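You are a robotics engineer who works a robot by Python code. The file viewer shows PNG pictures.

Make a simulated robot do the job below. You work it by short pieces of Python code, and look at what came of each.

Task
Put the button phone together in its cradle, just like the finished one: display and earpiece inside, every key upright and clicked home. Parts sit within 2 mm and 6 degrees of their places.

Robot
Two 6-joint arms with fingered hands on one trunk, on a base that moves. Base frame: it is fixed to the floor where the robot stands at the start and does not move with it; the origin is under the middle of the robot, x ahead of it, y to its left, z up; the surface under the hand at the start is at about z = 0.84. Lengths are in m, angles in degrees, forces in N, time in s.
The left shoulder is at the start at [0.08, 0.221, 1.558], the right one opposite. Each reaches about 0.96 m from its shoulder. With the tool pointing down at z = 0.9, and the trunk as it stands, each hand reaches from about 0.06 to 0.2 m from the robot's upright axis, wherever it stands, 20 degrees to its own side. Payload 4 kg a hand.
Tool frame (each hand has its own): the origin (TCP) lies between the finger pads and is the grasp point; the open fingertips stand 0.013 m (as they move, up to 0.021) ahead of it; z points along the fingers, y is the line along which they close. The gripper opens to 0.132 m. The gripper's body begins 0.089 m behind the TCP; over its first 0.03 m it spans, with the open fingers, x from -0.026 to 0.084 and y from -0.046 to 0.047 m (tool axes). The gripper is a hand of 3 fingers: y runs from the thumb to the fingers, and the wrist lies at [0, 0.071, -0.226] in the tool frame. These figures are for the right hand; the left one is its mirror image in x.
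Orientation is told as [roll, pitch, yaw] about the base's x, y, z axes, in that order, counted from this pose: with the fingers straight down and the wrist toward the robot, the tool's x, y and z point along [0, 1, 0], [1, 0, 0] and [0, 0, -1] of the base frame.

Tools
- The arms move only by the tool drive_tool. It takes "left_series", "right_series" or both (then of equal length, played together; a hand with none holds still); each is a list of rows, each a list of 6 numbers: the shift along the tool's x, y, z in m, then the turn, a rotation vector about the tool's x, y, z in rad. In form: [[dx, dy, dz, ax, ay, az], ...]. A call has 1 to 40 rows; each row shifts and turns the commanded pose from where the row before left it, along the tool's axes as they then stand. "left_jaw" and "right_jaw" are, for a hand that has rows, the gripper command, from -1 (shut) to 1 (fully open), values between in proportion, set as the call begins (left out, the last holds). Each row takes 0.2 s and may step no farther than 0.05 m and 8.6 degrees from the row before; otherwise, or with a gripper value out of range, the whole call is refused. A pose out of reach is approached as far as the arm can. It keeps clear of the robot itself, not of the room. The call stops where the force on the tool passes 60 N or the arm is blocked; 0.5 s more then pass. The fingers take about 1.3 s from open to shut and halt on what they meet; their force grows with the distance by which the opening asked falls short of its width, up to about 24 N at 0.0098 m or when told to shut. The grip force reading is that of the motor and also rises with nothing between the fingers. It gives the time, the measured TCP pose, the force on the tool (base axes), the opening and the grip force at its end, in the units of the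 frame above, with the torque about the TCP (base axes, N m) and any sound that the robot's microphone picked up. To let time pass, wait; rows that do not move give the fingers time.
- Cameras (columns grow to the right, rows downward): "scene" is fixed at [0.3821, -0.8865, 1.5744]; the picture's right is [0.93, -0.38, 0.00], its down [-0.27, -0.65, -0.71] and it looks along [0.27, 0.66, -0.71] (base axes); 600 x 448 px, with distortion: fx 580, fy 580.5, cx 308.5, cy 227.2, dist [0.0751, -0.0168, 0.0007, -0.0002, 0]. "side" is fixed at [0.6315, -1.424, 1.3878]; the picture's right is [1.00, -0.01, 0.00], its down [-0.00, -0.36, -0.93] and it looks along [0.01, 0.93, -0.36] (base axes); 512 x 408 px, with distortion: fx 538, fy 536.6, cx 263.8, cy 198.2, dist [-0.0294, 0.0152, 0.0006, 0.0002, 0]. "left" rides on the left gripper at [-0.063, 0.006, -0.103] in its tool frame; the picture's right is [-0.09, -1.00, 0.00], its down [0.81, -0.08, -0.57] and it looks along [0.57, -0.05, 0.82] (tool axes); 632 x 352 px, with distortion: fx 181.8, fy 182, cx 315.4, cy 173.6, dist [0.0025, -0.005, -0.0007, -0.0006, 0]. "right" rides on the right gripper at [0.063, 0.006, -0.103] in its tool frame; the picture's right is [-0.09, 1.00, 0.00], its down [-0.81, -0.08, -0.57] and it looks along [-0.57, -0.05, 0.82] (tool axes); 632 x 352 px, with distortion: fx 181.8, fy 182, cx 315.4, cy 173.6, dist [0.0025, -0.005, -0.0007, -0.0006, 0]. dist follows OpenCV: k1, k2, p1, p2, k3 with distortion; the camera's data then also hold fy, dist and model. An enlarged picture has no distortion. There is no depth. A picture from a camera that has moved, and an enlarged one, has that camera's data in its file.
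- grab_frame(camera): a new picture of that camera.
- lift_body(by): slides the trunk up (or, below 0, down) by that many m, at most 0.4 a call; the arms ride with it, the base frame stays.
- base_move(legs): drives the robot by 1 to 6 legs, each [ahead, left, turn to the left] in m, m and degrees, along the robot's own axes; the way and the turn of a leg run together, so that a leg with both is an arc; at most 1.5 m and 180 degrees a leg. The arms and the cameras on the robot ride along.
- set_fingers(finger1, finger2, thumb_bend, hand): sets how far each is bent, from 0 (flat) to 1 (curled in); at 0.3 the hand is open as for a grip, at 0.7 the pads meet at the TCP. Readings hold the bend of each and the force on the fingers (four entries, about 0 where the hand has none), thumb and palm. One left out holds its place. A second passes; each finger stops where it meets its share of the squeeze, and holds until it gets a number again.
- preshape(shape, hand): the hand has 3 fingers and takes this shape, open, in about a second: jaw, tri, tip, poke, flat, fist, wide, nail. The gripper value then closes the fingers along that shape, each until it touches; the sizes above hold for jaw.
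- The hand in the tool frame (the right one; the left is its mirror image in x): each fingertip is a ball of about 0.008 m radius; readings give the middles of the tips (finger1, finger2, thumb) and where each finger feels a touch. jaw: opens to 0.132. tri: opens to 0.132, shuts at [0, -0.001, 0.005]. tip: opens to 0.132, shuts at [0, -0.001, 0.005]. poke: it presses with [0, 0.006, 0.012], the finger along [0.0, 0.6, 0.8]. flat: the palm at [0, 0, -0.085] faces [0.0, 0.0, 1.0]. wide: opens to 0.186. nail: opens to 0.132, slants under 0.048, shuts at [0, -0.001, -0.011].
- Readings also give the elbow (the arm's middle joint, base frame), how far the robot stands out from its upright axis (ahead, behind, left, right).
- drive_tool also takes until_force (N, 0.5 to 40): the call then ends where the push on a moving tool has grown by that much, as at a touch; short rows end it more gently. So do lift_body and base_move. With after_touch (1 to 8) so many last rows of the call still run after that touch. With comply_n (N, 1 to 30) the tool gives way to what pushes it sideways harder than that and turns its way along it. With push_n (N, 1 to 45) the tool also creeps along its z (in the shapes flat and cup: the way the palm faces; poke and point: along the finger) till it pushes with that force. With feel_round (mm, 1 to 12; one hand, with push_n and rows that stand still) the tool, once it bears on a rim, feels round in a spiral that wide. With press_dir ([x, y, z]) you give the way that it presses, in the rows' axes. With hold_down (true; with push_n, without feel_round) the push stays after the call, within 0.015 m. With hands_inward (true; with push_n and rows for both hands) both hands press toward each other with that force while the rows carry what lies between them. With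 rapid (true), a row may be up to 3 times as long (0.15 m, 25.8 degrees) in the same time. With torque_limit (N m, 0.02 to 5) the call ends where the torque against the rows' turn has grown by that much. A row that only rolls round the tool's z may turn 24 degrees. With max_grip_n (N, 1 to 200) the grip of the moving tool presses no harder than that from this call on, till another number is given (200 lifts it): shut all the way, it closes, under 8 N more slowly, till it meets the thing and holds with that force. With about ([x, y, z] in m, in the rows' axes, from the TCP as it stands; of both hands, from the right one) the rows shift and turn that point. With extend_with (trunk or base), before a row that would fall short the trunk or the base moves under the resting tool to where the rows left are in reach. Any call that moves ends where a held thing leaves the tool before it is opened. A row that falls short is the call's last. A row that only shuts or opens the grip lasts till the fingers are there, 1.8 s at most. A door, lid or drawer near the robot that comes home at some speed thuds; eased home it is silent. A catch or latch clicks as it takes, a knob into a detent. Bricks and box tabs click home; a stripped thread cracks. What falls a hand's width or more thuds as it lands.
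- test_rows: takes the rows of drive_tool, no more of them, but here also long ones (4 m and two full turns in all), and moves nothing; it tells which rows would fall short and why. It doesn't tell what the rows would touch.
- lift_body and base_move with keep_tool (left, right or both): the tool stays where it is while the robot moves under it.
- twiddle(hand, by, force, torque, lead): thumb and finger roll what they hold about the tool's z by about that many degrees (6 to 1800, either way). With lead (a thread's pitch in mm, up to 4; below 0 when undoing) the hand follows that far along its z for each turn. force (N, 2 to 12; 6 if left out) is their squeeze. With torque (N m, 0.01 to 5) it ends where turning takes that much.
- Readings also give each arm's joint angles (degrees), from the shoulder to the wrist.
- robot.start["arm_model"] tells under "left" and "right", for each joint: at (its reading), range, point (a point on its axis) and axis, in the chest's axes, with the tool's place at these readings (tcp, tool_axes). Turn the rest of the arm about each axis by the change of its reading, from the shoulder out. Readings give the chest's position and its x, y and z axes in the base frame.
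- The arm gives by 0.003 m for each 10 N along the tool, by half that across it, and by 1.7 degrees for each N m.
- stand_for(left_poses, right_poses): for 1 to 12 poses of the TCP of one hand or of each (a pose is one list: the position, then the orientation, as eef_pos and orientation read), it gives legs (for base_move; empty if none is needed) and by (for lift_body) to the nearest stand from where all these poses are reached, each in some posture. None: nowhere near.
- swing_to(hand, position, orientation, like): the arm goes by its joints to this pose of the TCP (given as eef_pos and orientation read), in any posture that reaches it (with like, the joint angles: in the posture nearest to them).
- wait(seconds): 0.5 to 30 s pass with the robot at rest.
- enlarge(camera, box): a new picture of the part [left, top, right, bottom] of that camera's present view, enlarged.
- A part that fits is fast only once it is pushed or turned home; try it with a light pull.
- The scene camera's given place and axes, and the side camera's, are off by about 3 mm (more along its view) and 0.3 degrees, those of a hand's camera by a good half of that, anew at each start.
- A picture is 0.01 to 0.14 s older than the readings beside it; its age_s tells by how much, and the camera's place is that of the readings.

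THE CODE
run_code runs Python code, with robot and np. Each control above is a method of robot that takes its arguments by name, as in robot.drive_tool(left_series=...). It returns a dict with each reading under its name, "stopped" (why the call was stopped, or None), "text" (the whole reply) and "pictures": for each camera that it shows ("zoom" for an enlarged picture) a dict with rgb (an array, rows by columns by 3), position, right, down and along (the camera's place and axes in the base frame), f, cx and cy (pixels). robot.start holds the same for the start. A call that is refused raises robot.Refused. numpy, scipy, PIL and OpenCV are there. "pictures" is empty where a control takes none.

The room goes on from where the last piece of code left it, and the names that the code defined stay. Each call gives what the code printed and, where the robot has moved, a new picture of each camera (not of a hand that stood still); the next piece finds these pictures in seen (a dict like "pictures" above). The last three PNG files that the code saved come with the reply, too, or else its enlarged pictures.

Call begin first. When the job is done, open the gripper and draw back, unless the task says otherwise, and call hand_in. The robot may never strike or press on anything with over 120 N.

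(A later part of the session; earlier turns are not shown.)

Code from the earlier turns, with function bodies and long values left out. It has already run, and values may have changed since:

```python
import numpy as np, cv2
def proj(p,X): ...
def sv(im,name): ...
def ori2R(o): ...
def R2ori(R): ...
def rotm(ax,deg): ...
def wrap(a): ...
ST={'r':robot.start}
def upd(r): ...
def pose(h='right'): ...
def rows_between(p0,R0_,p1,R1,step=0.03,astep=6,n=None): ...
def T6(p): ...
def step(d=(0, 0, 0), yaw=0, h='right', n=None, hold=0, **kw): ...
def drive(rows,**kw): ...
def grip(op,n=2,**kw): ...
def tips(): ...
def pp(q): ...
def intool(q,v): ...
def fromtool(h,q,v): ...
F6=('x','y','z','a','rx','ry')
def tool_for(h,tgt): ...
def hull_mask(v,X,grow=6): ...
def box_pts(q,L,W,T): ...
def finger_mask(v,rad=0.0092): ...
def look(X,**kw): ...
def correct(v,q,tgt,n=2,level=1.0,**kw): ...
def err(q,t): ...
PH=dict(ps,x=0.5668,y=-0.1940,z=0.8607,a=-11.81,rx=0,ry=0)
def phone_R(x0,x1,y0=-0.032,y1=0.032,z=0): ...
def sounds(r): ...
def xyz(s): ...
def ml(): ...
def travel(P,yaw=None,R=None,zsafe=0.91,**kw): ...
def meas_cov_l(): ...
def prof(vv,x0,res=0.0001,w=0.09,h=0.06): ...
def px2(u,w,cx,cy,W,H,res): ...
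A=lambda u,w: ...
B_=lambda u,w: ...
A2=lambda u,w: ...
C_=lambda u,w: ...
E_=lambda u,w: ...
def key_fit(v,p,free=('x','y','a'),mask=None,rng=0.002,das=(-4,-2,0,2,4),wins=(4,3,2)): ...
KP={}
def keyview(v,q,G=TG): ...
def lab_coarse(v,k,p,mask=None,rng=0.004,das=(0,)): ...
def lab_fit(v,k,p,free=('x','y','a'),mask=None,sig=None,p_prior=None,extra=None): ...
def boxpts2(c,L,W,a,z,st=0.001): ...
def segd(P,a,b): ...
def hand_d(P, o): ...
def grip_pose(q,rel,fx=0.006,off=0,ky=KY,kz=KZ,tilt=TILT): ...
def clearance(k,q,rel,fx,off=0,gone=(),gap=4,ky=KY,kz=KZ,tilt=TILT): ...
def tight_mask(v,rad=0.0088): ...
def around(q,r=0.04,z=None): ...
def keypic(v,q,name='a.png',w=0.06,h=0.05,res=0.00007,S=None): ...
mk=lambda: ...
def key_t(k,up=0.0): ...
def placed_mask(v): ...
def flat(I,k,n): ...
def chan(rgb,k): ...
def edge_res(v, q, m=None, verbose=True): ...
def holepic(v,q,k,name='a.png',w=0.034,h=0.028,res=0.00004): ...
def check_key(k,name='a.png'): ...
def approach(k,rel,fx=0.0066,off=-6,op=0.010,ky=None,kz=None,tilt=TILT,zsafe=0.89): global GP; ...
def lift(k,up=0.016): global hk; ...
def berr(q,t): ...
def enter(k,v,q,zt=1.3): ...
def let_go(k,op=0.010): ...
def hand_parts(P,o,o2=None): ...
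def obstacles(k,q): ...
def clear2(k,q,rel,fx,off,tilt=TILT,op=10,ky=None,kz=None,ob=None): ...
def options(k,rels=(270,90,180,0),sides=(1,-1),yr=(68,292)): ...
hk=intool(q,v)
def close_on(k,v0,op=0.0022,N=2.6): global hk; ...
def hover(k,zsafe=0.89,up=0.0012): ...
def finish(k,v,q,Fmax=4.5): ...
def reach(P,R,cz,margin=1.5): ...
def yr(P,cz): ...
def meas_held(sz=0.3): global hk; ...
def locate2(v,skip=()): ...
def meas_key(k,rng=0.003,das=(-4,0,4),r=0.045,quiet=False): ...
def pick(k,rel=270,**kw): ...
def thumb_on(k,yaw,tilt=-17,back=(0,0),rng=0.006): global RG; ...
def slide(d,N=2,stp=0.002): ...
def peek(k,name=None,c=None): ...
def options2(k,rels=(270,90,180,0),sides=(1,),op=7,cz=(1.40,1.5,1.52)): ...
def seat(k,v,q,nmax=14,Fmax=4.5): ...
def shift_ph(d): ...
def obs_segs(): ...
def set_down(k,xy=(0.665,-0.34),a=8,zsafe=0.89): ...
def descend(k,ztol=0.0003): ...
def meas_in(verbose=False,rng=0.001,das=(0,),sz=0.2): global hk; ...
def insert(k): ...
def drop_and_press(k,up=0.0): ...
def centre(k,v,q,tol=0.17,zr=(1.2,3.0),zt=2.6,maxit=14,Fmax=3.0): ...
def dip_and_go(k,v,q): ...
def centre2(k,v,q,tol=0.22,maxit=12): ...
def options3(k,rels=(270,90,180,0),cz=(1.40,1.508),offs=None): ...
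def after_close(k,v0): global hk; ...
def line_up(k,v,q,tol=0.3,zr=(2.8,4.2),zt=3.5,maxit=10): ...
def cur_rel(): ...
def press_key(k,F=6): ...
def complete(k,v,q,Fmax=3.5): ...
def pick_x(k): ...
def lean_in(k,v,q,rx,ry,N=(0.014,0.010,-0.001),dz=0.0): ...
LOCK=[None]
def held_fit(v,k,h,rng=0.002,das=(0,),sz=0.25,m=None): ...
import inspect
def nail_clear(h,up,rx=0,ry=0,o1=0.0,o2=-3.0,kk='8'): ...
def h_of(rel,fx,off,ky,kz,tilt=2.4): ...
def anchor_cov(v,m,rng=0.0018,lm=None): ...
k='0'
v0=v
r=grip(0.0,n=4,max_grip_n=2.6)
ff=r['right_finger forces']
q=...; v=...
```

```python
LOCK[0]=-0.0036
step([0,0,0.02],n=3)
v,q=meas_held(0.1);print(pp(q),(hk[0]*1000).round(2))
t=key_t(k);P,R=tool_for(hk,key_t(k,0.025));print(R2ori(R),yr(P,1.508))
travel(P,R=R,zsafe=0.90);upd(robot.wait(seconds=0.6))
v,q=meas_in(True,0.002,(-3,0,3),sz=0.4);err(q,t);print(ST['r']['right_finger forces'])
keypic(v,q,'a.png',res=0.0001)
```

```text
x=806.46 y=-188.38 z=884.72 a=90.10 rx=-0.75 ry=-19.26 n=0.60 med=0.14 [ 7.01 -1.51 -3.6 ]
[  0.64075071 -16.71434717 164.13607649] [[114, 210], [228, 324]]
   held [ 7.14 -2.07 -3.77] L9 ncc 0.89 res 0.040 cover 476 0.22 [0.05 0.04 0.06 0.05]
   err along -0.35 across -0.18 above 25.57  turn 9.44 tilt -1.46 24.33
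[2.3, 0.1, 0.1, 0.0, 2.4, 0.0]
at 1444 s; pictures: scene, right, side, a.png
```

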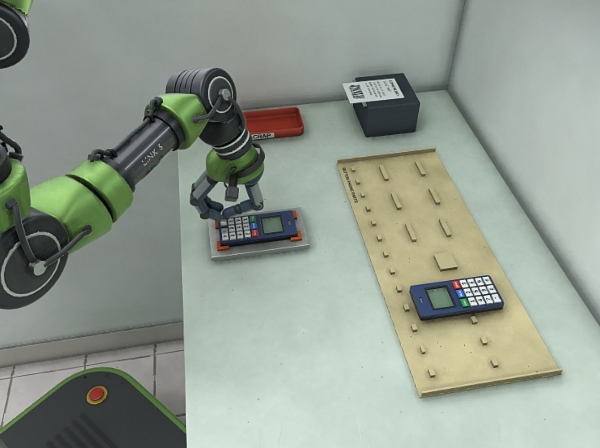

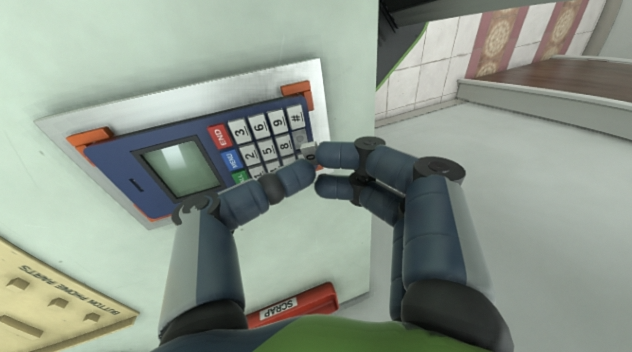

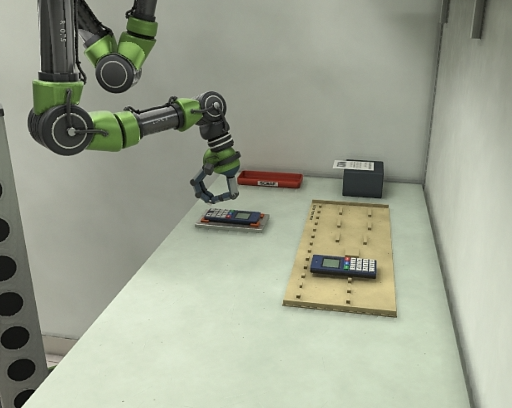

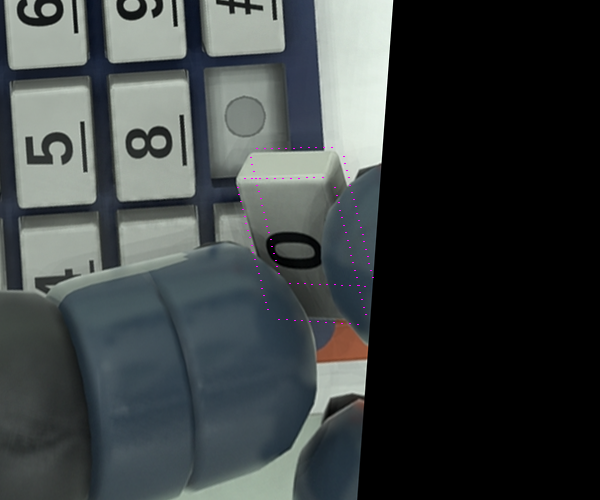

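```python
Rk=rotm([0,0,1],104.19);Rt0=ori2R([0.1,2.6,-94.4]);h0=(np.array([0.00708,-0.00163,-0.00364]),Rt0.T@Rk);hk=h0
P,R=tool_for(hk,key_t(k,0.025));p,Rt=pose();drive(rows_between(p,Rt,P,R,0.01,3));upd(robot.wait(seconds=0.6))
p,Rt=pose();v=look(around(dict(zip('xyz',p+Rt@hk[0])),0.025));q=fromtool(hk,key_t(k),v);print(pp(q),ST['r']['right_finger forces'],ST['r'].get('right_touch'))
keypic(v,q,'a.png',res=0.0001);keypic(v,q,'b.png',w=0.03,h=0.03,res=0.00004)
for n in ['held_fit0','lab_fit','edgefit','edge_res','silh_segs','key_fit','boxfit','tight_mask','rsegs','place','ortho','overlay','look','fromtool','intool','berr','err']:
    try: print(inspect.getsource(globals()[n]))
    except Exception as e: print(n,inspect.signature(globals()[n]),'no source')
```

```text
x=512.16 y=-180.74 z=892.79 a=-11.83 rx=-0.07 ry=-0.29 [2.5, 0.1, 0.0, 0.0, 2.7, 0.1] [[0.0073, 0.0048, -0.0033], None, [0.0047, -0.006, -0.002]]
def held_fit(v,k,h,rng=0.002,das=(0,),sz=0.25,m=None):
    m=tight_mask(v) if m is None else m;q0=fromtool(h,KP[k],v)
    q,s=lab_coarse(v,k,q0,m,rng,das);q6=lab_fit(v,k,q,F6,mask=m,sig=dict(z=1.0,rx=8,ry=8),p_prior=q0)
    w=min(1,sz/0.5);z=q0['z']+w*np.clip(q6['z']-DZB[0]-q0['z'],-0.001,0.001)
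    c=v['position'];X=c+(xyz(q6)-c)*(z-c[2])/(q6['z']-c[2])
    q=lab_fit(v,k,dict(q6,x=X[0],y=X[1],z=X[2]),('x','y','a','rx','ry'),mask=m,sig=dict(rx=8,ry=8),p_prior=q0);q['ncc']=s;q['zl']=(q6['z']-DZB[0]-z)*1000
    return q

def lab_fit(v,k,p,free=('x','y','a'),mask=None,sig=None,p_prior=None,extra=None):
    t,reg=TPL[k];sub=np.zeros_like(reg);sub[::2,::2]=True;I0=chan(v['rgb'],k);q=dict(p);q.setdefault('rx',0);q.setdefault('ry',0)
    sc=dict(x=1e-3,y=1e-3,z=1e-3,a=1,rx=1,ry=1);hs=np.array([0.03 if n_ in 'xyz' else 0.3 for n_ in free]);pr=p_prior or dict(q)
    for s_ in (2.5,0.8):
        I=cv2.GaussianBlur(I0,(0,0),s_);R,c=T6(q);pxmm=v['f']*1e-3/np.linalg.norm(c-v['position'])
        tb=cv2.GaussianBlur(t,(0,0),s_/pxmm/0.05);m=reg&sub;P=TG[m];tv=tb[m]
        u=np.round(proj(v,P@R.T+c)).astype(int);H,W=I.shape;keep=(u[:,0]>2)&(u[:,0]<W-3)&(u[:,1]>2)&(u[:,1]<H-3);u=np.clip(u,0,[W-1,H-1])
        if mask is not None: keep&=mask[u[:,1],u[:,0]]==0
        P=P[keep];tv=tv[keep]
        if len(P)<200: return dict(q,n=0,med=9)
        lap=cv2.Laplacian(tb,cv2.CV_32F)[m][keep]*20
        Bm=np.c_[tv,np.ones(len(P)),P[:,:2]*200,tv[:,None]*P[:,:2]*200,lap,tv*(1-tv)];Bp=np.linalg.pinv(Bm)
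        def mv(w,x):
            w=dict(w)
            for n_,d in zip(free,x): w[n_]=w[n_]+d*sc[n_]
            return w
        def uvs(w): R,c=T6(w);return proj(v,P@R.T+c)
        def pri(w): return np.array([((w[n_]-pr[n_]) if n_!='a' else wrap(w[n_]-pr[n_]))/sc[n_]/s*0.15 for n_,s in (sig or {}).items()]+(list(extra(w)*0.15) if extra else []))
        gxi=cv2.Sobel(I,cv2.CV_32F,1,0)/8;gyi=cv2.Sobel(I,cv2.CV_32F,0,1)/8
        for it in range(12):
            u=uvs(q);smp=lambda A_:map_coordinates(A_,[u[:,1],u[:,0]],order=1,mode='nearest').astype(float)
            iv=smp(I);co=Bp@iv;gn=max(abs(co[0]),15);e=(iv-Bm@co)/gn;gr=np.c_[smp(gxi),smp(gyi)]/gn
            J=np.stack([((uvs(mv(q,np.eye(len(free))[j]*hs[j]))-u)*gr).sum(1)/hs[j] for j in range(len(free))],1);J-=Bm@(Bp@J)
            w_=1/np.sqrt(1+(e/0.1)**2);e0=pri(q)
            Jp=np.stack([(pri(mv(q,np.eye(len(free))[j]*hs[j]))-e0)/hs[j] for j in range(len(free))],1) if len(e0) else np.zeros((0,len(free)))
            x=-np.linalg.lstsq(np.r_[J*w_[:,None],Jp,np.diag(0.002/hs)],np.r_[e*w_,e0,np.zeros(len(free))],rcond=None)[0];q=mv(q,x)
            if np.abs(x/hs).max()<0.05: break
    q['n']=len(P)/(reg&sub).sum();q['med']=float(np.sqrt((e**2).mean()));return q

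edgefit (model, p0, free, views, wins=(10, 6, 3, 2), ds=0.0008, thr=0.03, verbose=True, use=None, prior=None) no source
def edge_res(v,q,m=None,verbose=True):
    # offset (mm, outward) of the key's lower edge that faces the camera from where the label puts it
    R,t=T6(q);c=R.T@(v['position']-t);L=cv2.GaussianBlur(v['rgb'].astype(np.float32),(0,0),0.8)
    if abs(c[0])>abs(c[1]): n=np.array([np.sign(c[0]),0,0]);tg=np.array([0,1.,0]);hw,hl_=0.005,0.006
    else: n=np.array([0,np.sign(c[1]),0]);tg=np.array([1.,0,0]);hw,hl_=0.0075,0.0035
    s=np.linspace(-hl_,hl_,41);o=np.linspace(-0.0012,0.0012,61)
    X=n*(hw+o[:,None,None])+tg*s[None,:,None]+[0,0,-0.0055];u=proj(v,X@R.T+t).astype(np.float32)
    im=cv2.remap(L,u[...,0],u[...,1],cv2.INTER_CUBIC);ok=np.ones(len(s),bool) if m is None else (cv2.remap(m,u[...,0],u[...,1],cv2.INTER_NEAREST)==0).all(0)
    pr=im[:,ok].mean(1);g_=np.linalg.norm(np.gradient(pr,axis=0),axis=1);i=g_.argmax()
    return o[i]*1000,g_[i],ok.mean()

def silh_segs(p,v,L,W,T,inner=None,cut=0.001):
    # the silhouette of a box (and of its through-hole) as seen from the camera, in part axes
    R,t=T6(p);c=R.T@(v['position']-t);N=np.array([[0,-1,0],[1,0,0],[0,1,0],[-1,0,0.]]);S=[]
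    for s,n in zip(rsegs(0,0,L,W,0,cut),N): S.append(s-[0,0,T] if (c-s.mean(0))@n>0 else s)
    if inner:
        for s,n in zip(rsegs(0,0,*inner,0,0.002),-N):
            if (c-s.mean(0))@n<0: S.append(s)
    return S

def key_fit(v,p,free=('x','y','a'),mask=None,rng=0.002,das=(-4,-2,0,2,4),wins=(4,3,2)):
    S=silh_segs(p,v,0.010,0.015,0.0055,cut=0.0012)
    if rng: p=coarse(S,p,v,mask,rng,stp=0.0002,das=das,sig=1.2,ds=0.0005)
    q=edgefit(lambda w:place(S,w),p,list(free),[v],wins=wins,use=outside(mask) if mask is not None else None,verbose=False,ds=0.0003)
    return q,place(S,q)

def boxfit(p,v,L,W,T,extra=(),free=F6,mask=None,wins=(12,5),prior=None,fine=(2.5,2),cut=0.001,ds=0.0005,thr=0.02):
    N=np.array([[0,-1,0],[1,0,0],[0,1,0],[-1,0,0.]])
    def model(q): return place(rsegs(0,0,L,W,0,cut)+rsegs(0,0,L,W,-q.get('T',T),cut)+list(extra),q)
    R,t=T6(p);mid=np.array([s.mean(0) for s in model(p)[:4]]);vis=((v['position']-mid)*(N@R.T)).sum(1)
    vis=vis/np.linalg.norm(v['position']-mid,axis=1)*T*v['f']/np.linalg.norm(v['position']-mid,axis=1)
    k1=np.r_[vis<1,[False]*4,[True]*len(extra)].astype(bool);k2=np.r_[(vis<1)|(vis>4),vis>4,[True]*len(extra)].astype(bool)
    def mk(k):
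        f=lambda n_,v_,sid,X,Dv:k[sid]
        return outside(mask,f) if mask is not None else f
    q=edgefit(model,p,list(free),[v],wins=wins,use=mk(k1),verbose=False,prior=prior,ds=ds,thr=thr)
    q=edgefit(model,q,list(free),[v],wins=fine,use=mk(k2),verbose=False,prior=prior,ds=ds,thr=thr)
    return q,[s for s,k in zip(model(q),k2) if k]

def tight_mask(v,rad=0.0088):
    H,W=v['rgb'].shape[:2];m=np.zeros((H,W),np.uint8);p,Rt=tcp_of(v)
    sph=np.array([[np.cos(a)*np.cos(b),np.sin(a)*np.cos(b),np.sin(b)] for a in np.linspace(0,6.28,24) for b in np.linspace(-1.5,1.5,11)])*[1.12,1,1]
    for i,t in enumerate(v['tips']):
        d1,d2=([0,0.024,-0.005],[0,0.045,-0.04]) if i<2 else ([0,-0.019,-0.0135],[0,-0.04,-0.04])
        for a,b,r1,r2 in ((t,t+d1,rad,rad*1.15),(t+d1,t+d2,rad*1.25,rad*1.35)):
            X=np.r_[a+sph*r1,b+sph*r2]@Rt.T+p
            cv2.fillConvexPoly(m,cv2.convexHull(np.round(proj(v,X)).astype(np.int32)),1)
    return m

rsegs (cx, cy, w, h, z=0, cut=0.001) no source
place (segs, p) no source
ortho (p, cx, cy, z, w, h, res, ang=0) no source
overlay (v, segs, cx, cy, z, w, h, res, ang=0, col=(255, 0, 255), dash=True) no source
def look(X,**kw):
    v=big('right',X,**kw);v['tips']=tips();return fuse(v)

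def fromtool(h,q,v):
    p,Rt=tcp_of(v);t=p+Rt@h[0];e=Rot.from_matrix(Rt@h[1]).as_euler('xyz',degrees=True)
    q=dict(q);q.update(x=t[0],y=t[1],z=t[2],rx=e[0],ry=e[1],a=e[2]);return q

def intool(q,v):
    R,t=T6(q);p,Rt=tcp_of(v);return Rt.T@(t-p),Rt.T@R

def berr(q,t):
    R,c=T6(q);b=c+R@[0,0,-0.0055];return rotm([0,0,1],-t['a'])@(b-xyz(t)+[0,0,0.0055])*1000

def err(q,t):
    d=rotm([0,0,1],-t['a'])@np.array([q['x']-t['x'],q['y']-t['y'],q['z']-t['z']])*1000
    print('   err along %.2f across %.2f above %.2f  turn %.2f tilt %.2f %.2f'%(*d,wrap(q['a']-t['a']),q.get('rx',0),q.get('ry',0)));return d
at 1447 s; pictures: scene, right, side, a.png, b.png
```

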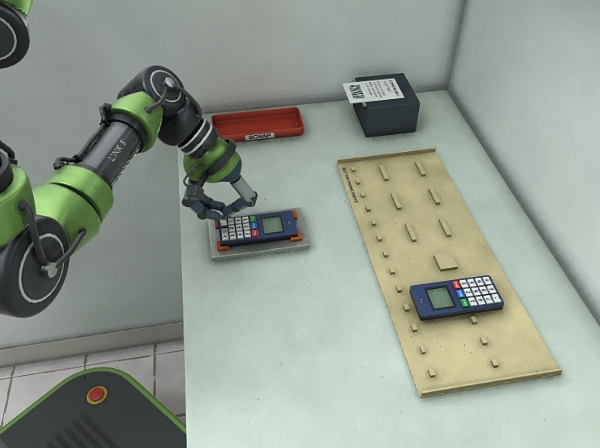

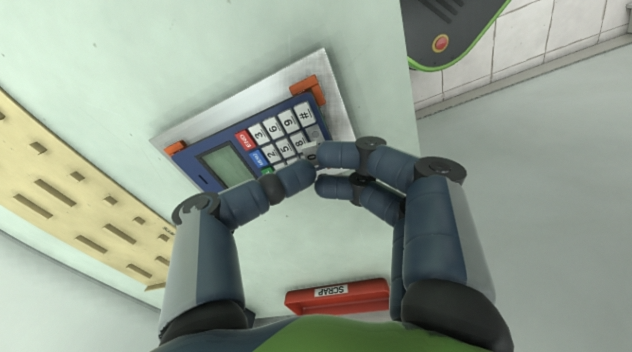

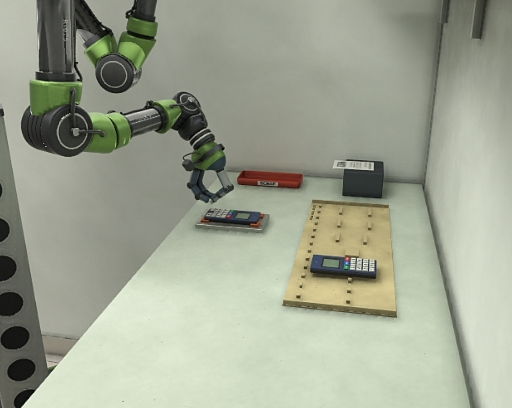

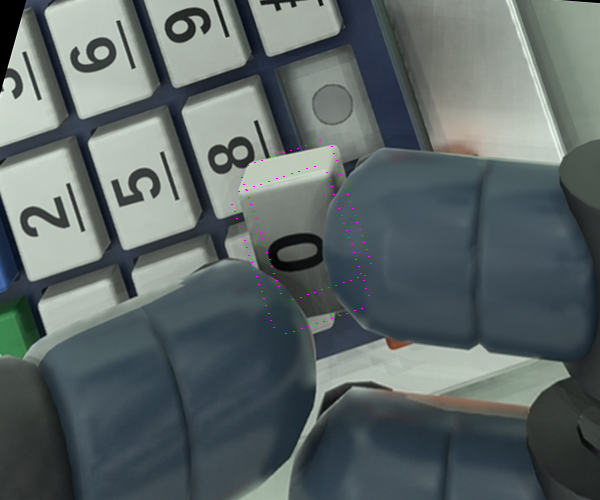

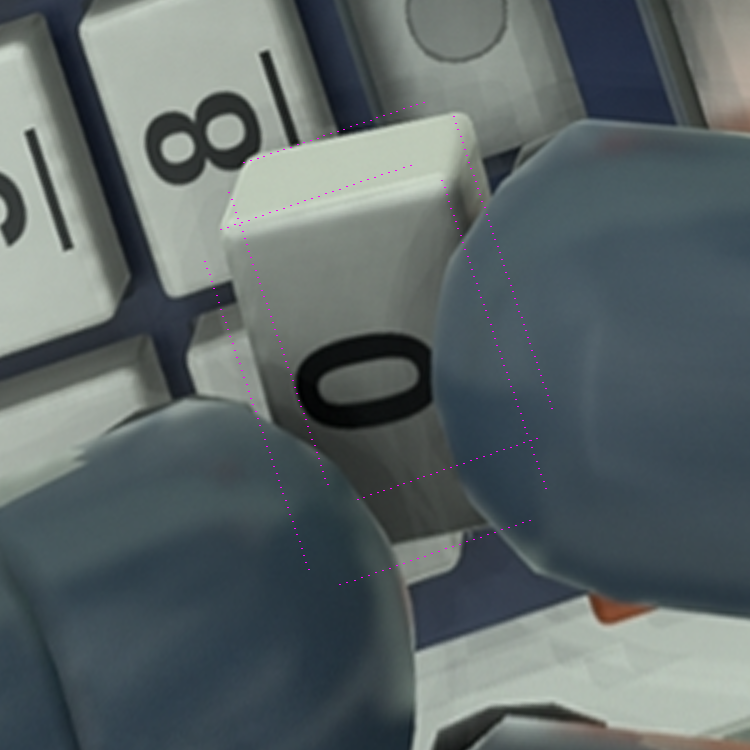

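```python
def key_edges(q,v,r=0.0006,ds=0.0004):
    # points on the outline (and the top/side crease) of a rounded box, with 3D directions
    R,t=T6(q);c=R.T@(v['position']-t);hx,hy,T=0.005-r,0.0075-r,0.0055;out=[]
    def add(a,b,n1,n2,nm):
        a,b,n1,n2=map(lambda z:np.array(z,float),(a,b,n1,n2));d=(b-a)/np.linalg.norm(b-a);m=(a+b)/2;w=c-m;w-=d*(w@d);w/=np.linalg.norm(w)
        v1,v2=w@n1>0,w@n2>0
        if v1!=v2:
            n=np.cross(d,w);n*=np.sign(n@(n1+n2));kind='sil'
        elif v1 and v2: n=(n1+n2)/np.sqrt(2);kind='crease'
        else: return
        L=np.linalg.norm(b-a);s=np.arange(0.0004,L-0.0003,ds)
        out.append((nm,kind,a+s[:,None]*d+r*n,d,n))
    for sx in (1,-1):
        for z,nz,zn in ((-r,1,'top'),(-T+r,-1,'bot')):
            add([sx*hx,-hy,z],[sx*hx,hy,z],[sx,0,0],[0,0,nz],'%s x%+d'%(zn,sx))
            add([-hx,sx*hy,z],[hx,sx*hy,z],[0,sx,0],[0,0,nz],'%s y%+d'%(zn,sx))
        for sy in (1,-1): add([sx*hx,sy*hy,-r],[sx*hx,sy*hy,-T+r],[sx,0,0],[0,sy,0],'ver %+d%+d'%(sx,sy))
    return out
def edge_meas(q,v,m,win=8,r=0.0006,kinds=('sil',),skip=()):
    R,t=T6(q);I=cv2.GaussianBlur(v['rgb'].astype(np.float32),(0,0),0.8);M=[];o=np.arange(-win,win+0.01,0.25)
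    for nm,kind,X,d,n in key_edges(q,v,r):
        if kind not in kinds or nm in skip: continue
        u=proj(v,X@R.T+t);e=proj(v,(X+d*1e-4)@R.T+t)-u;e/=np.linalg.norm(e,axis=1)[:,None];nn=np.c_[e[:,1],-e[:,0]]
        nn*=np.sign(((proj(v,(X+n*1e-4)@R.T+t)-u)*nn).sum(1))[:,None]
        G=(u[:,None]+o[None,:,None]*nn[:,None]).astype(np.float32);im=cv2.remap(I,G[...,0],G[...,1],cv2.INTER_CUBIC)
        mm=cv2.remap(m,G[...,0],G[...,1],cv2.INTER_NEAREST)
        g=np.linalg.norm(np.gradient(im,axis=1),axis=2)*4;g[mm>0]=0;g*=np.exp(-0.5*(o/(win*0.8))**2);i=g.argmax(1)
        ok=(g.max(1)>3)&(i>1)&(i<len(o)-2)&((mm>0).mean(1)<0.3)
        if ok.sum()>=3: M.append((nm,X[ok],u[ok]+o[i[ok]][:,None]*nn[ok],nn[ok],o[i[ok]]))
    return M
def show_edges(q,v,M,name,r=0.0006,sc=4):
    R,t=T6(q);c=proj(v,t[None])[0];x0,y0=(c-110).astype(int);x0=max(x0,0);y0=max(y0,0);im=cv2.resize(np.ascontiguousarray(v['rgb'][y0:y0+220,x0:x0+220]),None,fx=sc,fy=sc,interpolation=cv2.INTER_CUBIC)
    f=lambda u:tuple(np.round((u-[x0,y0]+0.5)*sc-0.5).astype(int).tolist())
    for nm,kind,X,d,n in key_edges(q,v,r):
        for u in proj(v,X@R.T+t): cv2.circle(im,f(u),1,(255,0,255) if kind=='sil' else (0,255,255),-1)
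    for nm,X,U,nn,o in M:
        for u in U: cv2.circle(im,f(u),1,(255,255,0),-1)
    sv(im,name)
v=look(phone_R(-0.075,0.048,-0.031,0.031,0.003));fm=tight_mask(v);q=fromtool(hk,key_t(k),v);v['hm']=hull_mask(v,box_pts(q,0.010,0.015,0.0055),12)
a=anchor_cov(v,v['hm']|finger_mask(v)|placed_mask(v));print(a.get('fix'),a['labs'],v['f'],v['rgb'].shape)
for j in ('9','6','3','2'):
    pxmm=v['f']*1e-3/np.linalg.norm(xyz(key_t(j))-v['position'])
    M=edge_meas(key_t(j),v,(fm|v['hm']).astype(np.uint8),win=4,kinds=('sil','crease'))
    print(j,round(pxmm,1),[(nm,round(float(np.median(o))/pxmm,2),len(o)) for nm,X,U,nn,o in M])
show_edges(key_t('6'),v,edge_meas(key_t('6'),v,fm,win=4,kinds=('sil','crease')),'a.png')
q=fromtool(hk,key_t(k),v);show_edges(q,v,[],'b.png')
```

```text
[-0.39 -1.53  0.19 -0.01] 8 1084.3 (761, 1062, 3)
9 8.0 [('top x+1', np.float64(-0.03), 33), ('top y+1', np.float64(-0.03), 21), ('ver +1-1', np.float64(-0.06), 9), ('top x-1', np.float64(0.09), 33), ('top y-1', np.float64(0.22), 21), ('bot x-1', np.float64(-0.22), 33), ('bot y-1', np.float64(-0.09), 21), ('ver -1+1', np.float64(-0.03), 9), ('ver -1-1', np.float64(-0.08), 8)]
6 7.8 [('top x+1', np.float64(0.0), 33), ('top y+1', np.float64(-0.03), 21), ('ver +1-1', np.float64(-0.06), 9), ('top x-1', np.float64(0.16), 33), ('top y-1', np.float64(0.19), 21), ('bot x-1', np.float64(-0.42), 28), ('bot y-1', np.float64(-0.06), 21), ('ver -1+1', np.float64(-0.03), 9), ('ver -1-1', np.float64(-0.16), 9)]
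3 7.5 [('top x+1', np.float64(-0.03), 33), ('top y+1', np.float64(-0.03), 21), ('ver +1-1', np.float64(-0.1), 9), ('top x-1', np.float64(0.23), 33), ('top y-1', np.float64(0.2), 21), ('bot x-1', np.float64(0.4), 33), ('bot y-1', np.float64(-0.1), 21), ('ver -1+1', np.float64(0.0), 9), ('ver -1-1', np.float64(0.1), 9)]
2 7.3 [('top x+1', np.float64(-0.03), 33), ('top y+1', np.float64(0.0), 21), ('ver +1-1', np.float64(-0.03), 9), ('top x-1', np.float64(0.14), 33), ('top y-1', np.float64(0.21), 21), ('bot x-1', np.float64(0.41), 32), ('bot y-1', np.float64(-0.34), 21), ('ver -1+1', np.float64(-0.03), 9), ('ver -1-1', np.float64(-0.03), 9)]
at 1447 s; pictures: a.png, b.png
```

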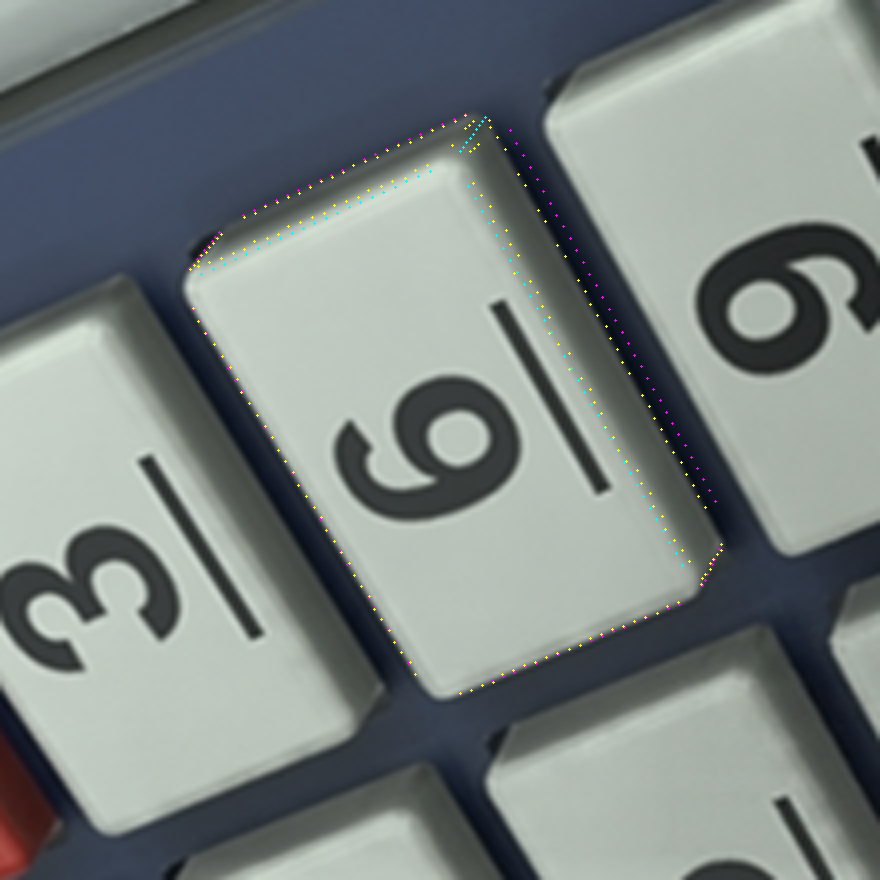

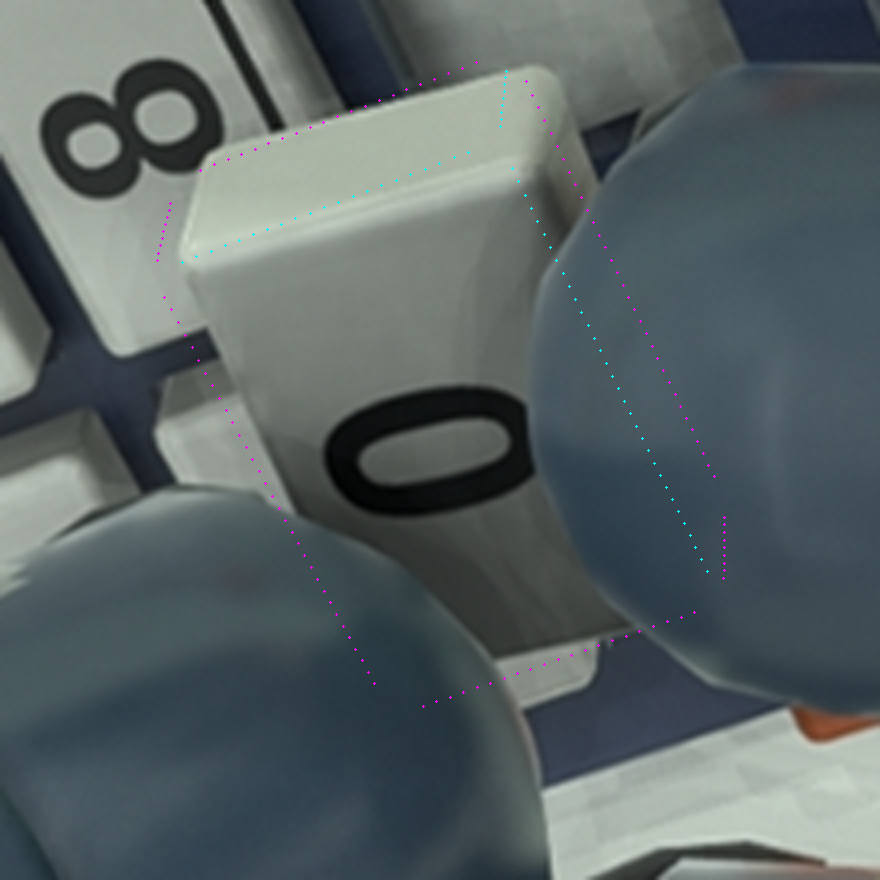

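```python
RK=0.00068
def joint_fit(v,k,q,m,wins=(9,6,4,3),zsig=0.25,skip=(),verbose=False):
    q0=dict(q);pxmm=v['f']*1e-3/np.linalg.norm(xyz(q)-v['position']);cre={nm for nm,kind,*_ in key_edges(q,v,RK) if kind=='crease'}
    for win in wins:
        M=edge_meas(q,v,m,win=win,r=RK,kinds=('sil','crease'),skip=[n for n in cre if n.startswith('ver')]+list(skip))
        def ex(w):
            R,t=T6(w);out=[]
            for nm,X,U,nn,o in M:
                e=((U-proj(v,X@R.T+t))*nn).sum(1)/pxmm-(0.2 if nm in cre else 0);e=e/(0.12 if nm in cre else 0.04)
                out.append(np.sign(e)*np.sqrt(2*(np.sqrt(1+e*e)-1)))
            return np.concatenate(out)*2.0
        q=lab_fit(v,k,q,F6,mask=m,sig=dict(z=zsig/4,rx=5,ry=5),p_prior=q0,extra=ex)
        if verbose: print(win,pp(q),[(nm,round(float(np.median(o))/pxmm,2),len(o)) for nm,X,U,nn,o in M])
    R,t=T6(q);q['e']=float(np.median(np.abs(np.concatenate([((U-proj(v,X@R.T+t))*nn).sum(1)/pxmm for nm,X,U,nn,o in M if nm not in cre]))));q['ne']=len(M)
    return q,M
q=fromtool(hk,key_t(k),v);q,s=lab_coarse(v,k,q,fm,0.002,range(-12,13,2));q=lab_fit(v,k,q,('x','y','a'),mask=fm);print(pp(q),s)
q,M=joint_fit(v,k,q,fm,verbose=True);print(q,(intool(q,v)[0]*1000).round(2));err(q,key_t(k))
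show_edges(q,v,M,'a.png',RK)
```

```text
x=512.20 y=-181.65 z=892.91 a=-20.42 rx=-0.07 ry=-0.29 n=0.64 med=0.11 0.9193845731812263
9 x=512.39 y=-181.53 z=892.54 a=-16.71 rx=-5.85 ry=3.70 n=0.65 med=0.07 [('top x+1', np.float64(0.16), 20), ('top y+1', np.float64(-0.47), 9), ('ver +1-1', np.float64(0.26), 9), ('top y-1', np.float64(-0.63), 20), ('bot y-1', np.float64(0.1), 20)]
6 x=512.41 y=-181.50 z=892.47 a=-16.37 rx=-5.89 ry=4.05 n=0.64 med=0.07 [('top x+1', np.float64(-0.03), 21), ('top y+1', np.float64(0.0), 9), ('ver +1-1', np.float64(0.03), 9), ('top y-1', np.float64(-0.29), 20), ('bot x-1', np.float64(0.0), 3), ('bot y-1', np.float64(-0.03), 20)]
4 x=512.41 y=-181.50 z=892.47 a=-16.40 rx=-5.93 ry=3.95 n=0.64 med=0.07 [('top x+1', np.float64(0.0), 21), ('top y+1', np.float64(0.0), 8), ('ver +1-1', np.float64(0.03), 9), ('top y-1', np.float64(-0.21), 20), ('bot x-1', np.float64(-0.03), 3), ('bot y-1', np.float64(0.0), 20)]
3 x=512.42 y=-181.48 z=892.44 a=-16.46 rx=-6.05 ry=3.81 n=0.64 med=0.07 [('top x+1', np.float64(0.0), 21), ('top y+1', np.float64(0.0), 9), ('ver +1-1', np.float64(0.03), 9), ('top y-1', np.float64(-0.2), 20), ('bot x-1', np.float64(-0.03), 3), ('bot y-1', np.float64(-0.03), 20)]
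{'x': np.float64(0.5124238473397664), 'y': np.float64(-0.1814834136179067), 'z': np.float64(0.8924367830432612), 'a': np.float64(-16.45852202791366), 'rx': np.float64(-6.052397020072338), 'ry': np.float64(3.812675246210282), 'n': np.float64(0.6442618869803336), 'med': 0.06937932413739903, 'e': 0.022072884722383276, 'ne': 6} [ 6.75 -1.47 -3.17]
   err along 0.61 across 1.12 above 26.24  turn -4.65 tilt -6.05 3.81
at 1447 s; pictures: a.png
```

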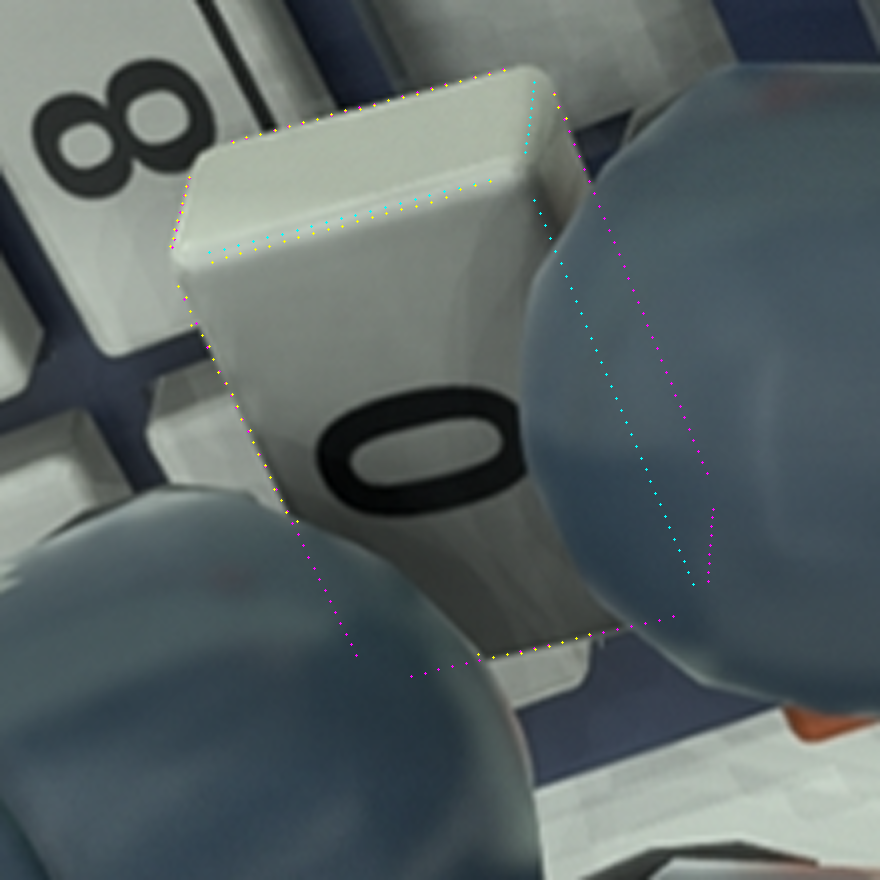

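```python
for sk in ([],['top y-1','top x-1']):
    for zs_ in (0.25,1.0):
        q1,M=joint_fit(v,k,q,fm,wins=(4,3),zsig=zs_,skip=sk);print(sk,zs_,pp(q1),round(q1['e'],3),(intool(q1,v)[0]*1000).round(2))
q=q1;hk=intool(q,v)
# the tool pose that would level the key
P,R=tool_for(hk,key_t(k,0.002));print(R2ori(R))
for up in (0.003,0.002,0.0015): print(up,nail_clear(hk,up,kk='0'))
```

```text
[] 0.25 x=512.50 y=-181.41 z=892.25 a=-16.49 rx=-5.88 ry=3.58 n=0.64 med=0.07 0.025 [ 6.65 -1.49 -2.98]
[] 1.0 x=512.53 y=-181.37 z=892.14 a=-16.54 rx=-5.85 ry=3.47 n=0.65 med=0.07 0.024 [ 6.6  -1.5  -2.88]
['top y-1', 'top x-1'] 0.25 x=512.50 y=-181.42 z=892.24 a=-16.24 rx=-5.37 ry=3.85 n=0.65 med=0.06 0.026 [ 6.66 -1.5  -2.98]
['top y-1', 'top x-1'] 1.0 x=512.51 y=-181.42 z=892.23 a=-16.18 rx=-5.26 ry=3.91 n=0.65 med=0.06 0.026 [ 6.65 -1.5  -2.96]
[ -6.00485958   5.38676034 153.5360251 ]
0.003 [(2.14, '8', 'th'), (2.61, '*', 'f2'), (2.87, '#', 'f1'), (3.18, '7', 'th')]
0.002 [(1.15, '8', 'th'), (1.61, '*', 'f2'), (2.23, '7', 'th'), (2.66, '#', 'f1')]
0.0015 [(0.66, '8', 'th'), (1.12, '*', 'f2'), (1.78, '7', 'th'), (2.65, '#', 'f1')]
at 1447 s; pictures: none, as the robot has not moved
```

```python
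_hf=held_fit
LASTM=[None]
def held_fit(v,k,h,rng=0.002,das=(0,),sz=0.25,m=None):
    m=tight_mask(v) if m is None else m;q0=fromtool(h,KP[k],v)
    q,s=lab_coarse(v,k,q0,m,rng,(0,));q=lab_fit(v,k,q,('x','y'),mask=m)
    q,M=joint_fit(v,k,q,m,wins=(5,3,3),zsig=0.12,skip=['top y-1','top x-1','top y+1' if False else '']);q['ncc']=s;q['zl']=0;LASTM[0]=M
    print('   {e %.3f n %d}'%(q['e'],q['ne']),end='');return q
LOCK[0]=None
r=correct(v,q,key_t(k,0.012),n=5,level=1.0)
v,q=meas_in(True);err(q,t);print(ST['r']['right_finger forces'],ST['r'].get('right_touch'),sounds(r))
r=correct(v,q,key_t(k,0.0062),n=3,level=1.0)
v,q=meas_in(True);err(q,t);print(ST['r']['right_finger forces'],ST['r'].get('right_touch'),sounds(r))
show_edges(q,v,LASTM[0],'a.png',RK);holepic(v,q,k,'b.png')
```

```text
{e 0.029 n 5}   held [ 6.58 -1.52 -2.84] L9 ncc 0.95 res 0.059 cover 289 0.27 [-0.03  0.03  0.16  0.07]
   err along -0.09 across 0.23 above 11.48  turn -0.47 tilt 0.61 0.40
[2.6, 0.0, 0.1, 0.0, 2.7, 0.0] [[0.007, 0.0037, -0.0034], None, [0.0051, -0.0056, -0.002]] []
   {e 0.029 n 5}   held [ 6.61 -1.53 -2.89] L10 ncc 0.95 res 0.059 cover 209 0.32 [-0.04  0.06  0.14  0.06]
   err along -0.47 across -0.46 above 6.07  turn 0.68 tilt 0.74 1.03
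[2.6, 0.1, 0.1, 0.0, 2.6, 0.1] [[0.0068, 0.004, -0.003], None, [0.0045, -0.0061, -0.0016]] []
at 1449 s; pictures: scene, right, side, a.png, b.png
```

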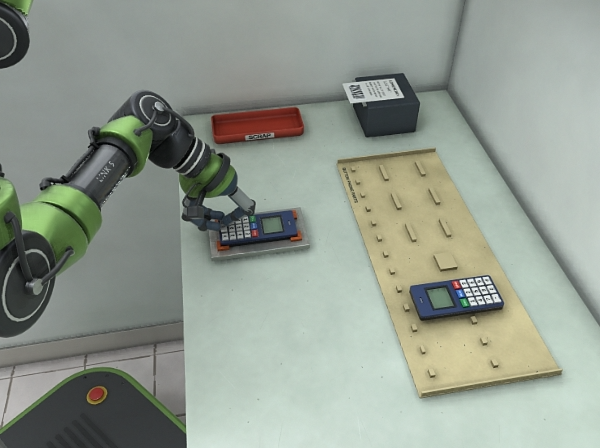

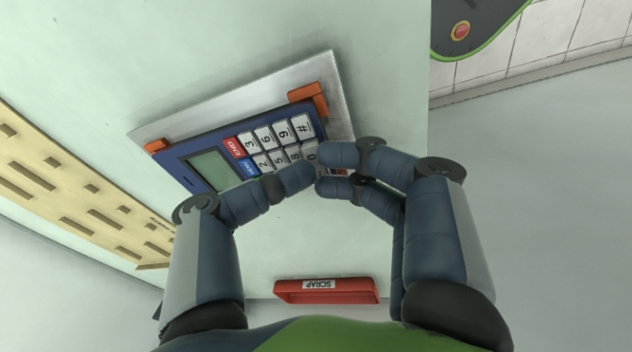

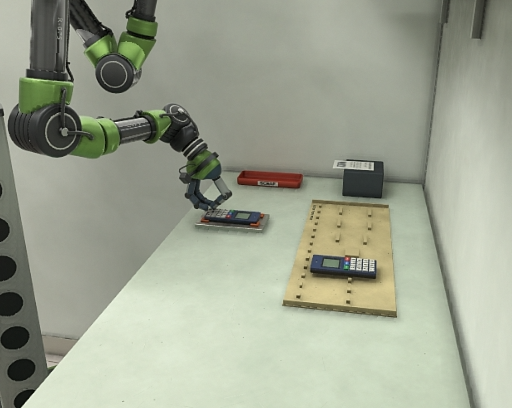

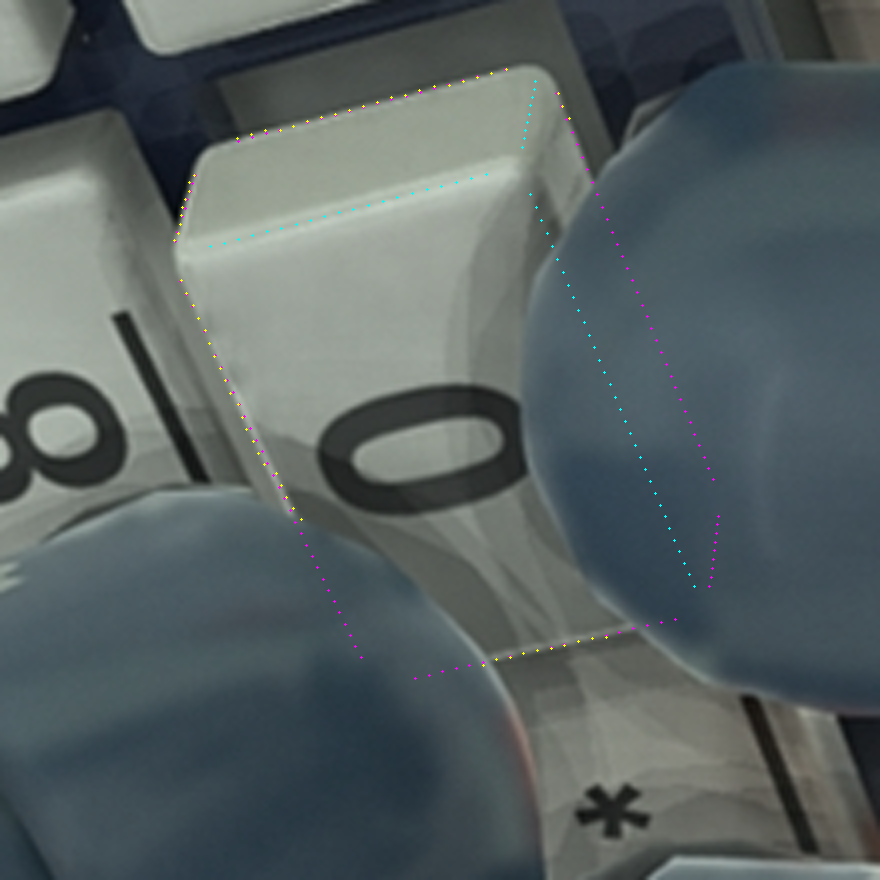

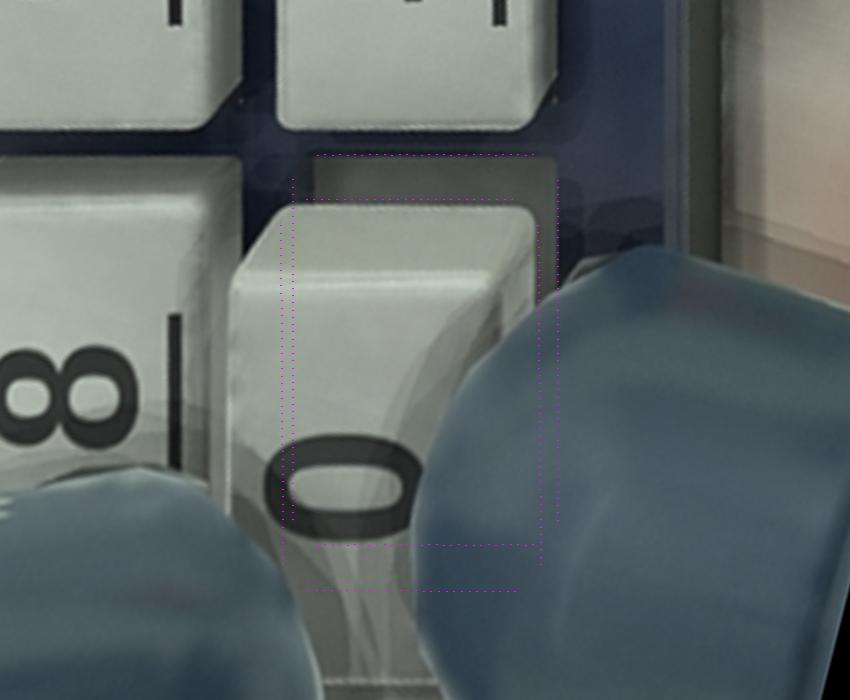

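```python
HG=(np.array([6.63,-1.5,-2.93])/1000,ori2R([-6.2,5.4,153.536]).T@rotm([0,0,1],PH['a']))
def held_fit(v,k,h,rng=0.002,das=(0,),sz=0.25,m=None):
    m=tight_mask(v) if m is None else m;q0=fromtool(HG,KP[k],v)
    q,s=lab_coarse(v,k,q0,m,rng,(0,));q=lab_fit(v,k,q,('x','y'),mask=m)
    qj,M=joint_fit(v,k,q,m,wins=(4,3),zsig=0.12,skip=['top y-1','top x-1']);LASTM[0]=M
    d=np.array([wrap(qj['a']-q['a']),qj['rx']-q['rx'],qj['ry']-q['ry']]);print('   {d',d.round(1),'}',end='')
    if np.abs(d).max()>2.5: q=qj
    q['ncc']=s;q['zl']=0;return q
v,q=meas_in(True);err(q,t)
v,q,ok=line_up(k,v,q,tol=0.25,zr=(3.0,4.3),zt=3.6);print(ok,berr(q,t),ST['r']['right_finger forces'])
holepic(v,q,k,'a.png')
if ok:
    v,q=enter(k,v,q,zt=1.6);print(berr(q,t),ST['r'].get('right_touch'))
    holepic(v,q,k,'b.png')
```

```text
{d [0.6 1.5 1.2] }   held [ 6.64 -1.49 -2.93] L10 ncc 0.95 res 0.057 cover 207 0.31 [-0.03  0.06  0.13  0.05]
   err along -0.52 across -0.48 above 6.11  turn 0.16 tilt -0.75 0.02
   {d [0.  1.6 0.1] }   held [ 6.63 -1.48 -2.93] L8   err along 0.03 across 0.09 above 3.27  turn 0.16 tilt -0.72 -0.02
True [0.03182459 0.02267461 3.27206488] [2.5, 0.0, 0.2, 0.1, 2.5, 0.0]
   {d [-0.2  1.4  0.1] }   held [ 6.63 -1.49 -2.93] L8   err along 0.03 across -0.29 above 1.76  turn 0.20 tilt -0.68 -0.04
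    [-0.7, 0.2, -0.4] [2.6, 0.0, 0.0, 0.0, 2.6, 0.0] []
[ 0.03733755 -0.35568507  1.75858218] [[0.0065, 0.0038, -0.0032], None, [0.0057, -0.006, -0.0015]]
at 1450 s; pictures: scene, right, side, a.png, b.png
```

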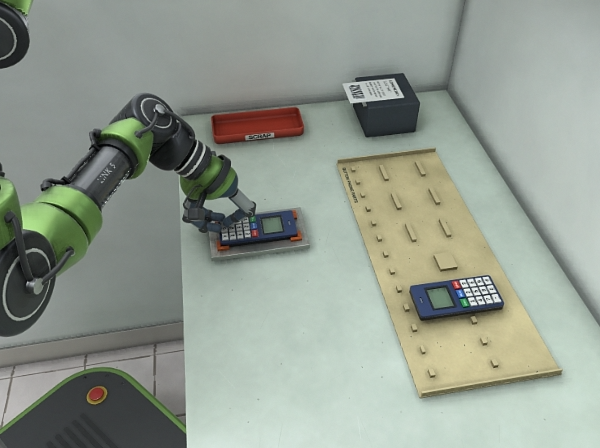

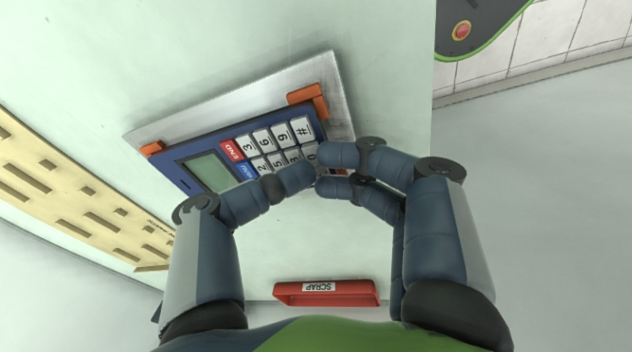

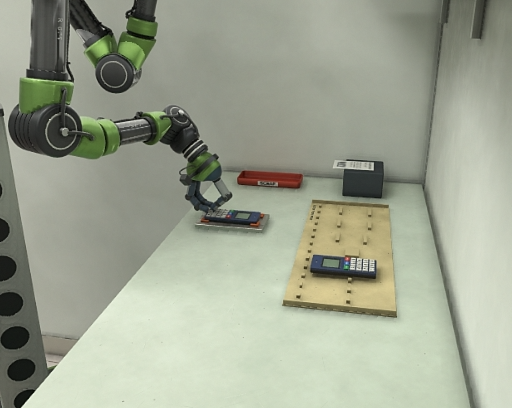

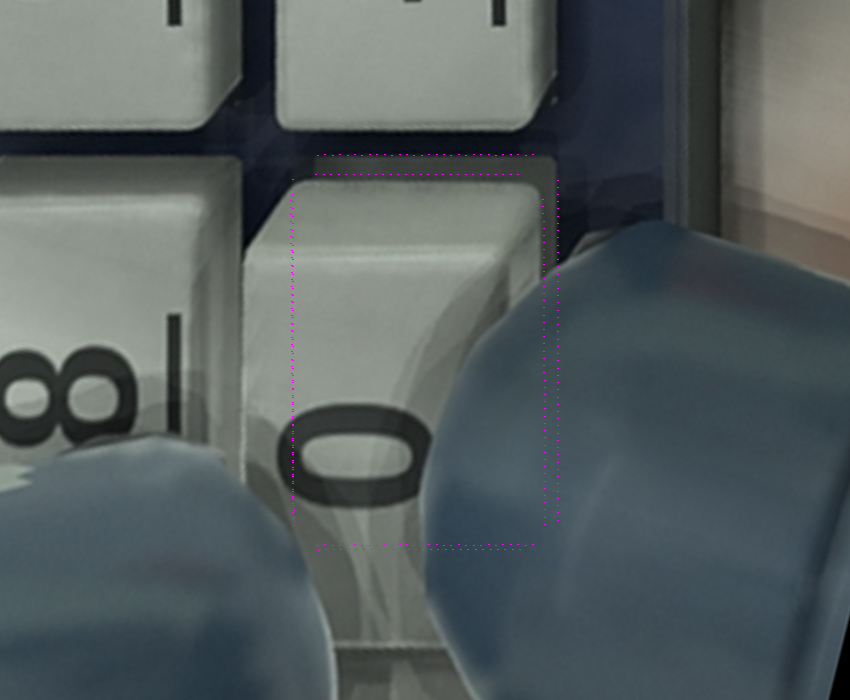

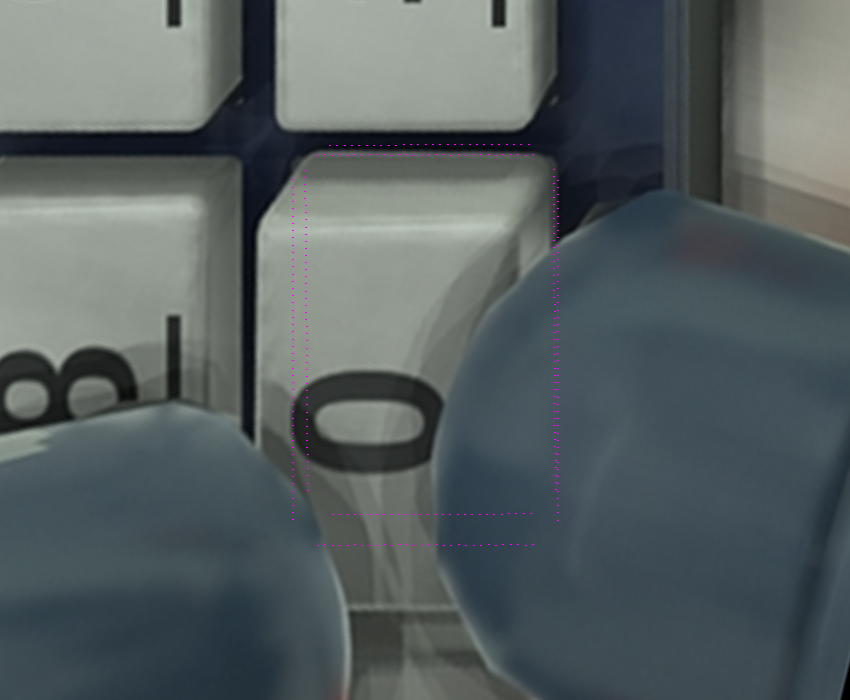

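```python
shift_ph([0,0.25,-0.6]);v,q=meas_in(sz=0.1);err(q,t);print(berr(q,t).round(2),ST['r']['right_finger forces'],ST['r']['right_force'],sounds(ST['r']))
e=berr(q,t)
if e[2]>1.3 and max(ST['r']['right_finger forces'])<3.5:
    shift_ph([-np.clip(e[0],-0.3,0.3)*0.7,-np.clip(e[1],-0.3,0.3)*0.7,-0.5]);v,q=meas_in(sz=0.1);err(q,t);print(berr(q,t).round(2),ST['r']['right_finger forces'],ST['r']['right_force'],sounds(ST['r']))
holepic(v,q,k,'a.png')
```

```text
{d [-0.1 -2.2  0. ] }   held [ 6.48 -1.44 -2.92] L8   err along -0.05 across 0.12 above 1.16  turn 0.19 tilt -0.70 0.02
[-0.05  0.05  1.16] [2.8, 0.1, 0.1, 0.1, 2.7, 0.0] [-0.7, -0.4, 0.6] []
at 1451 s; pictures: scene, side, a.png
```

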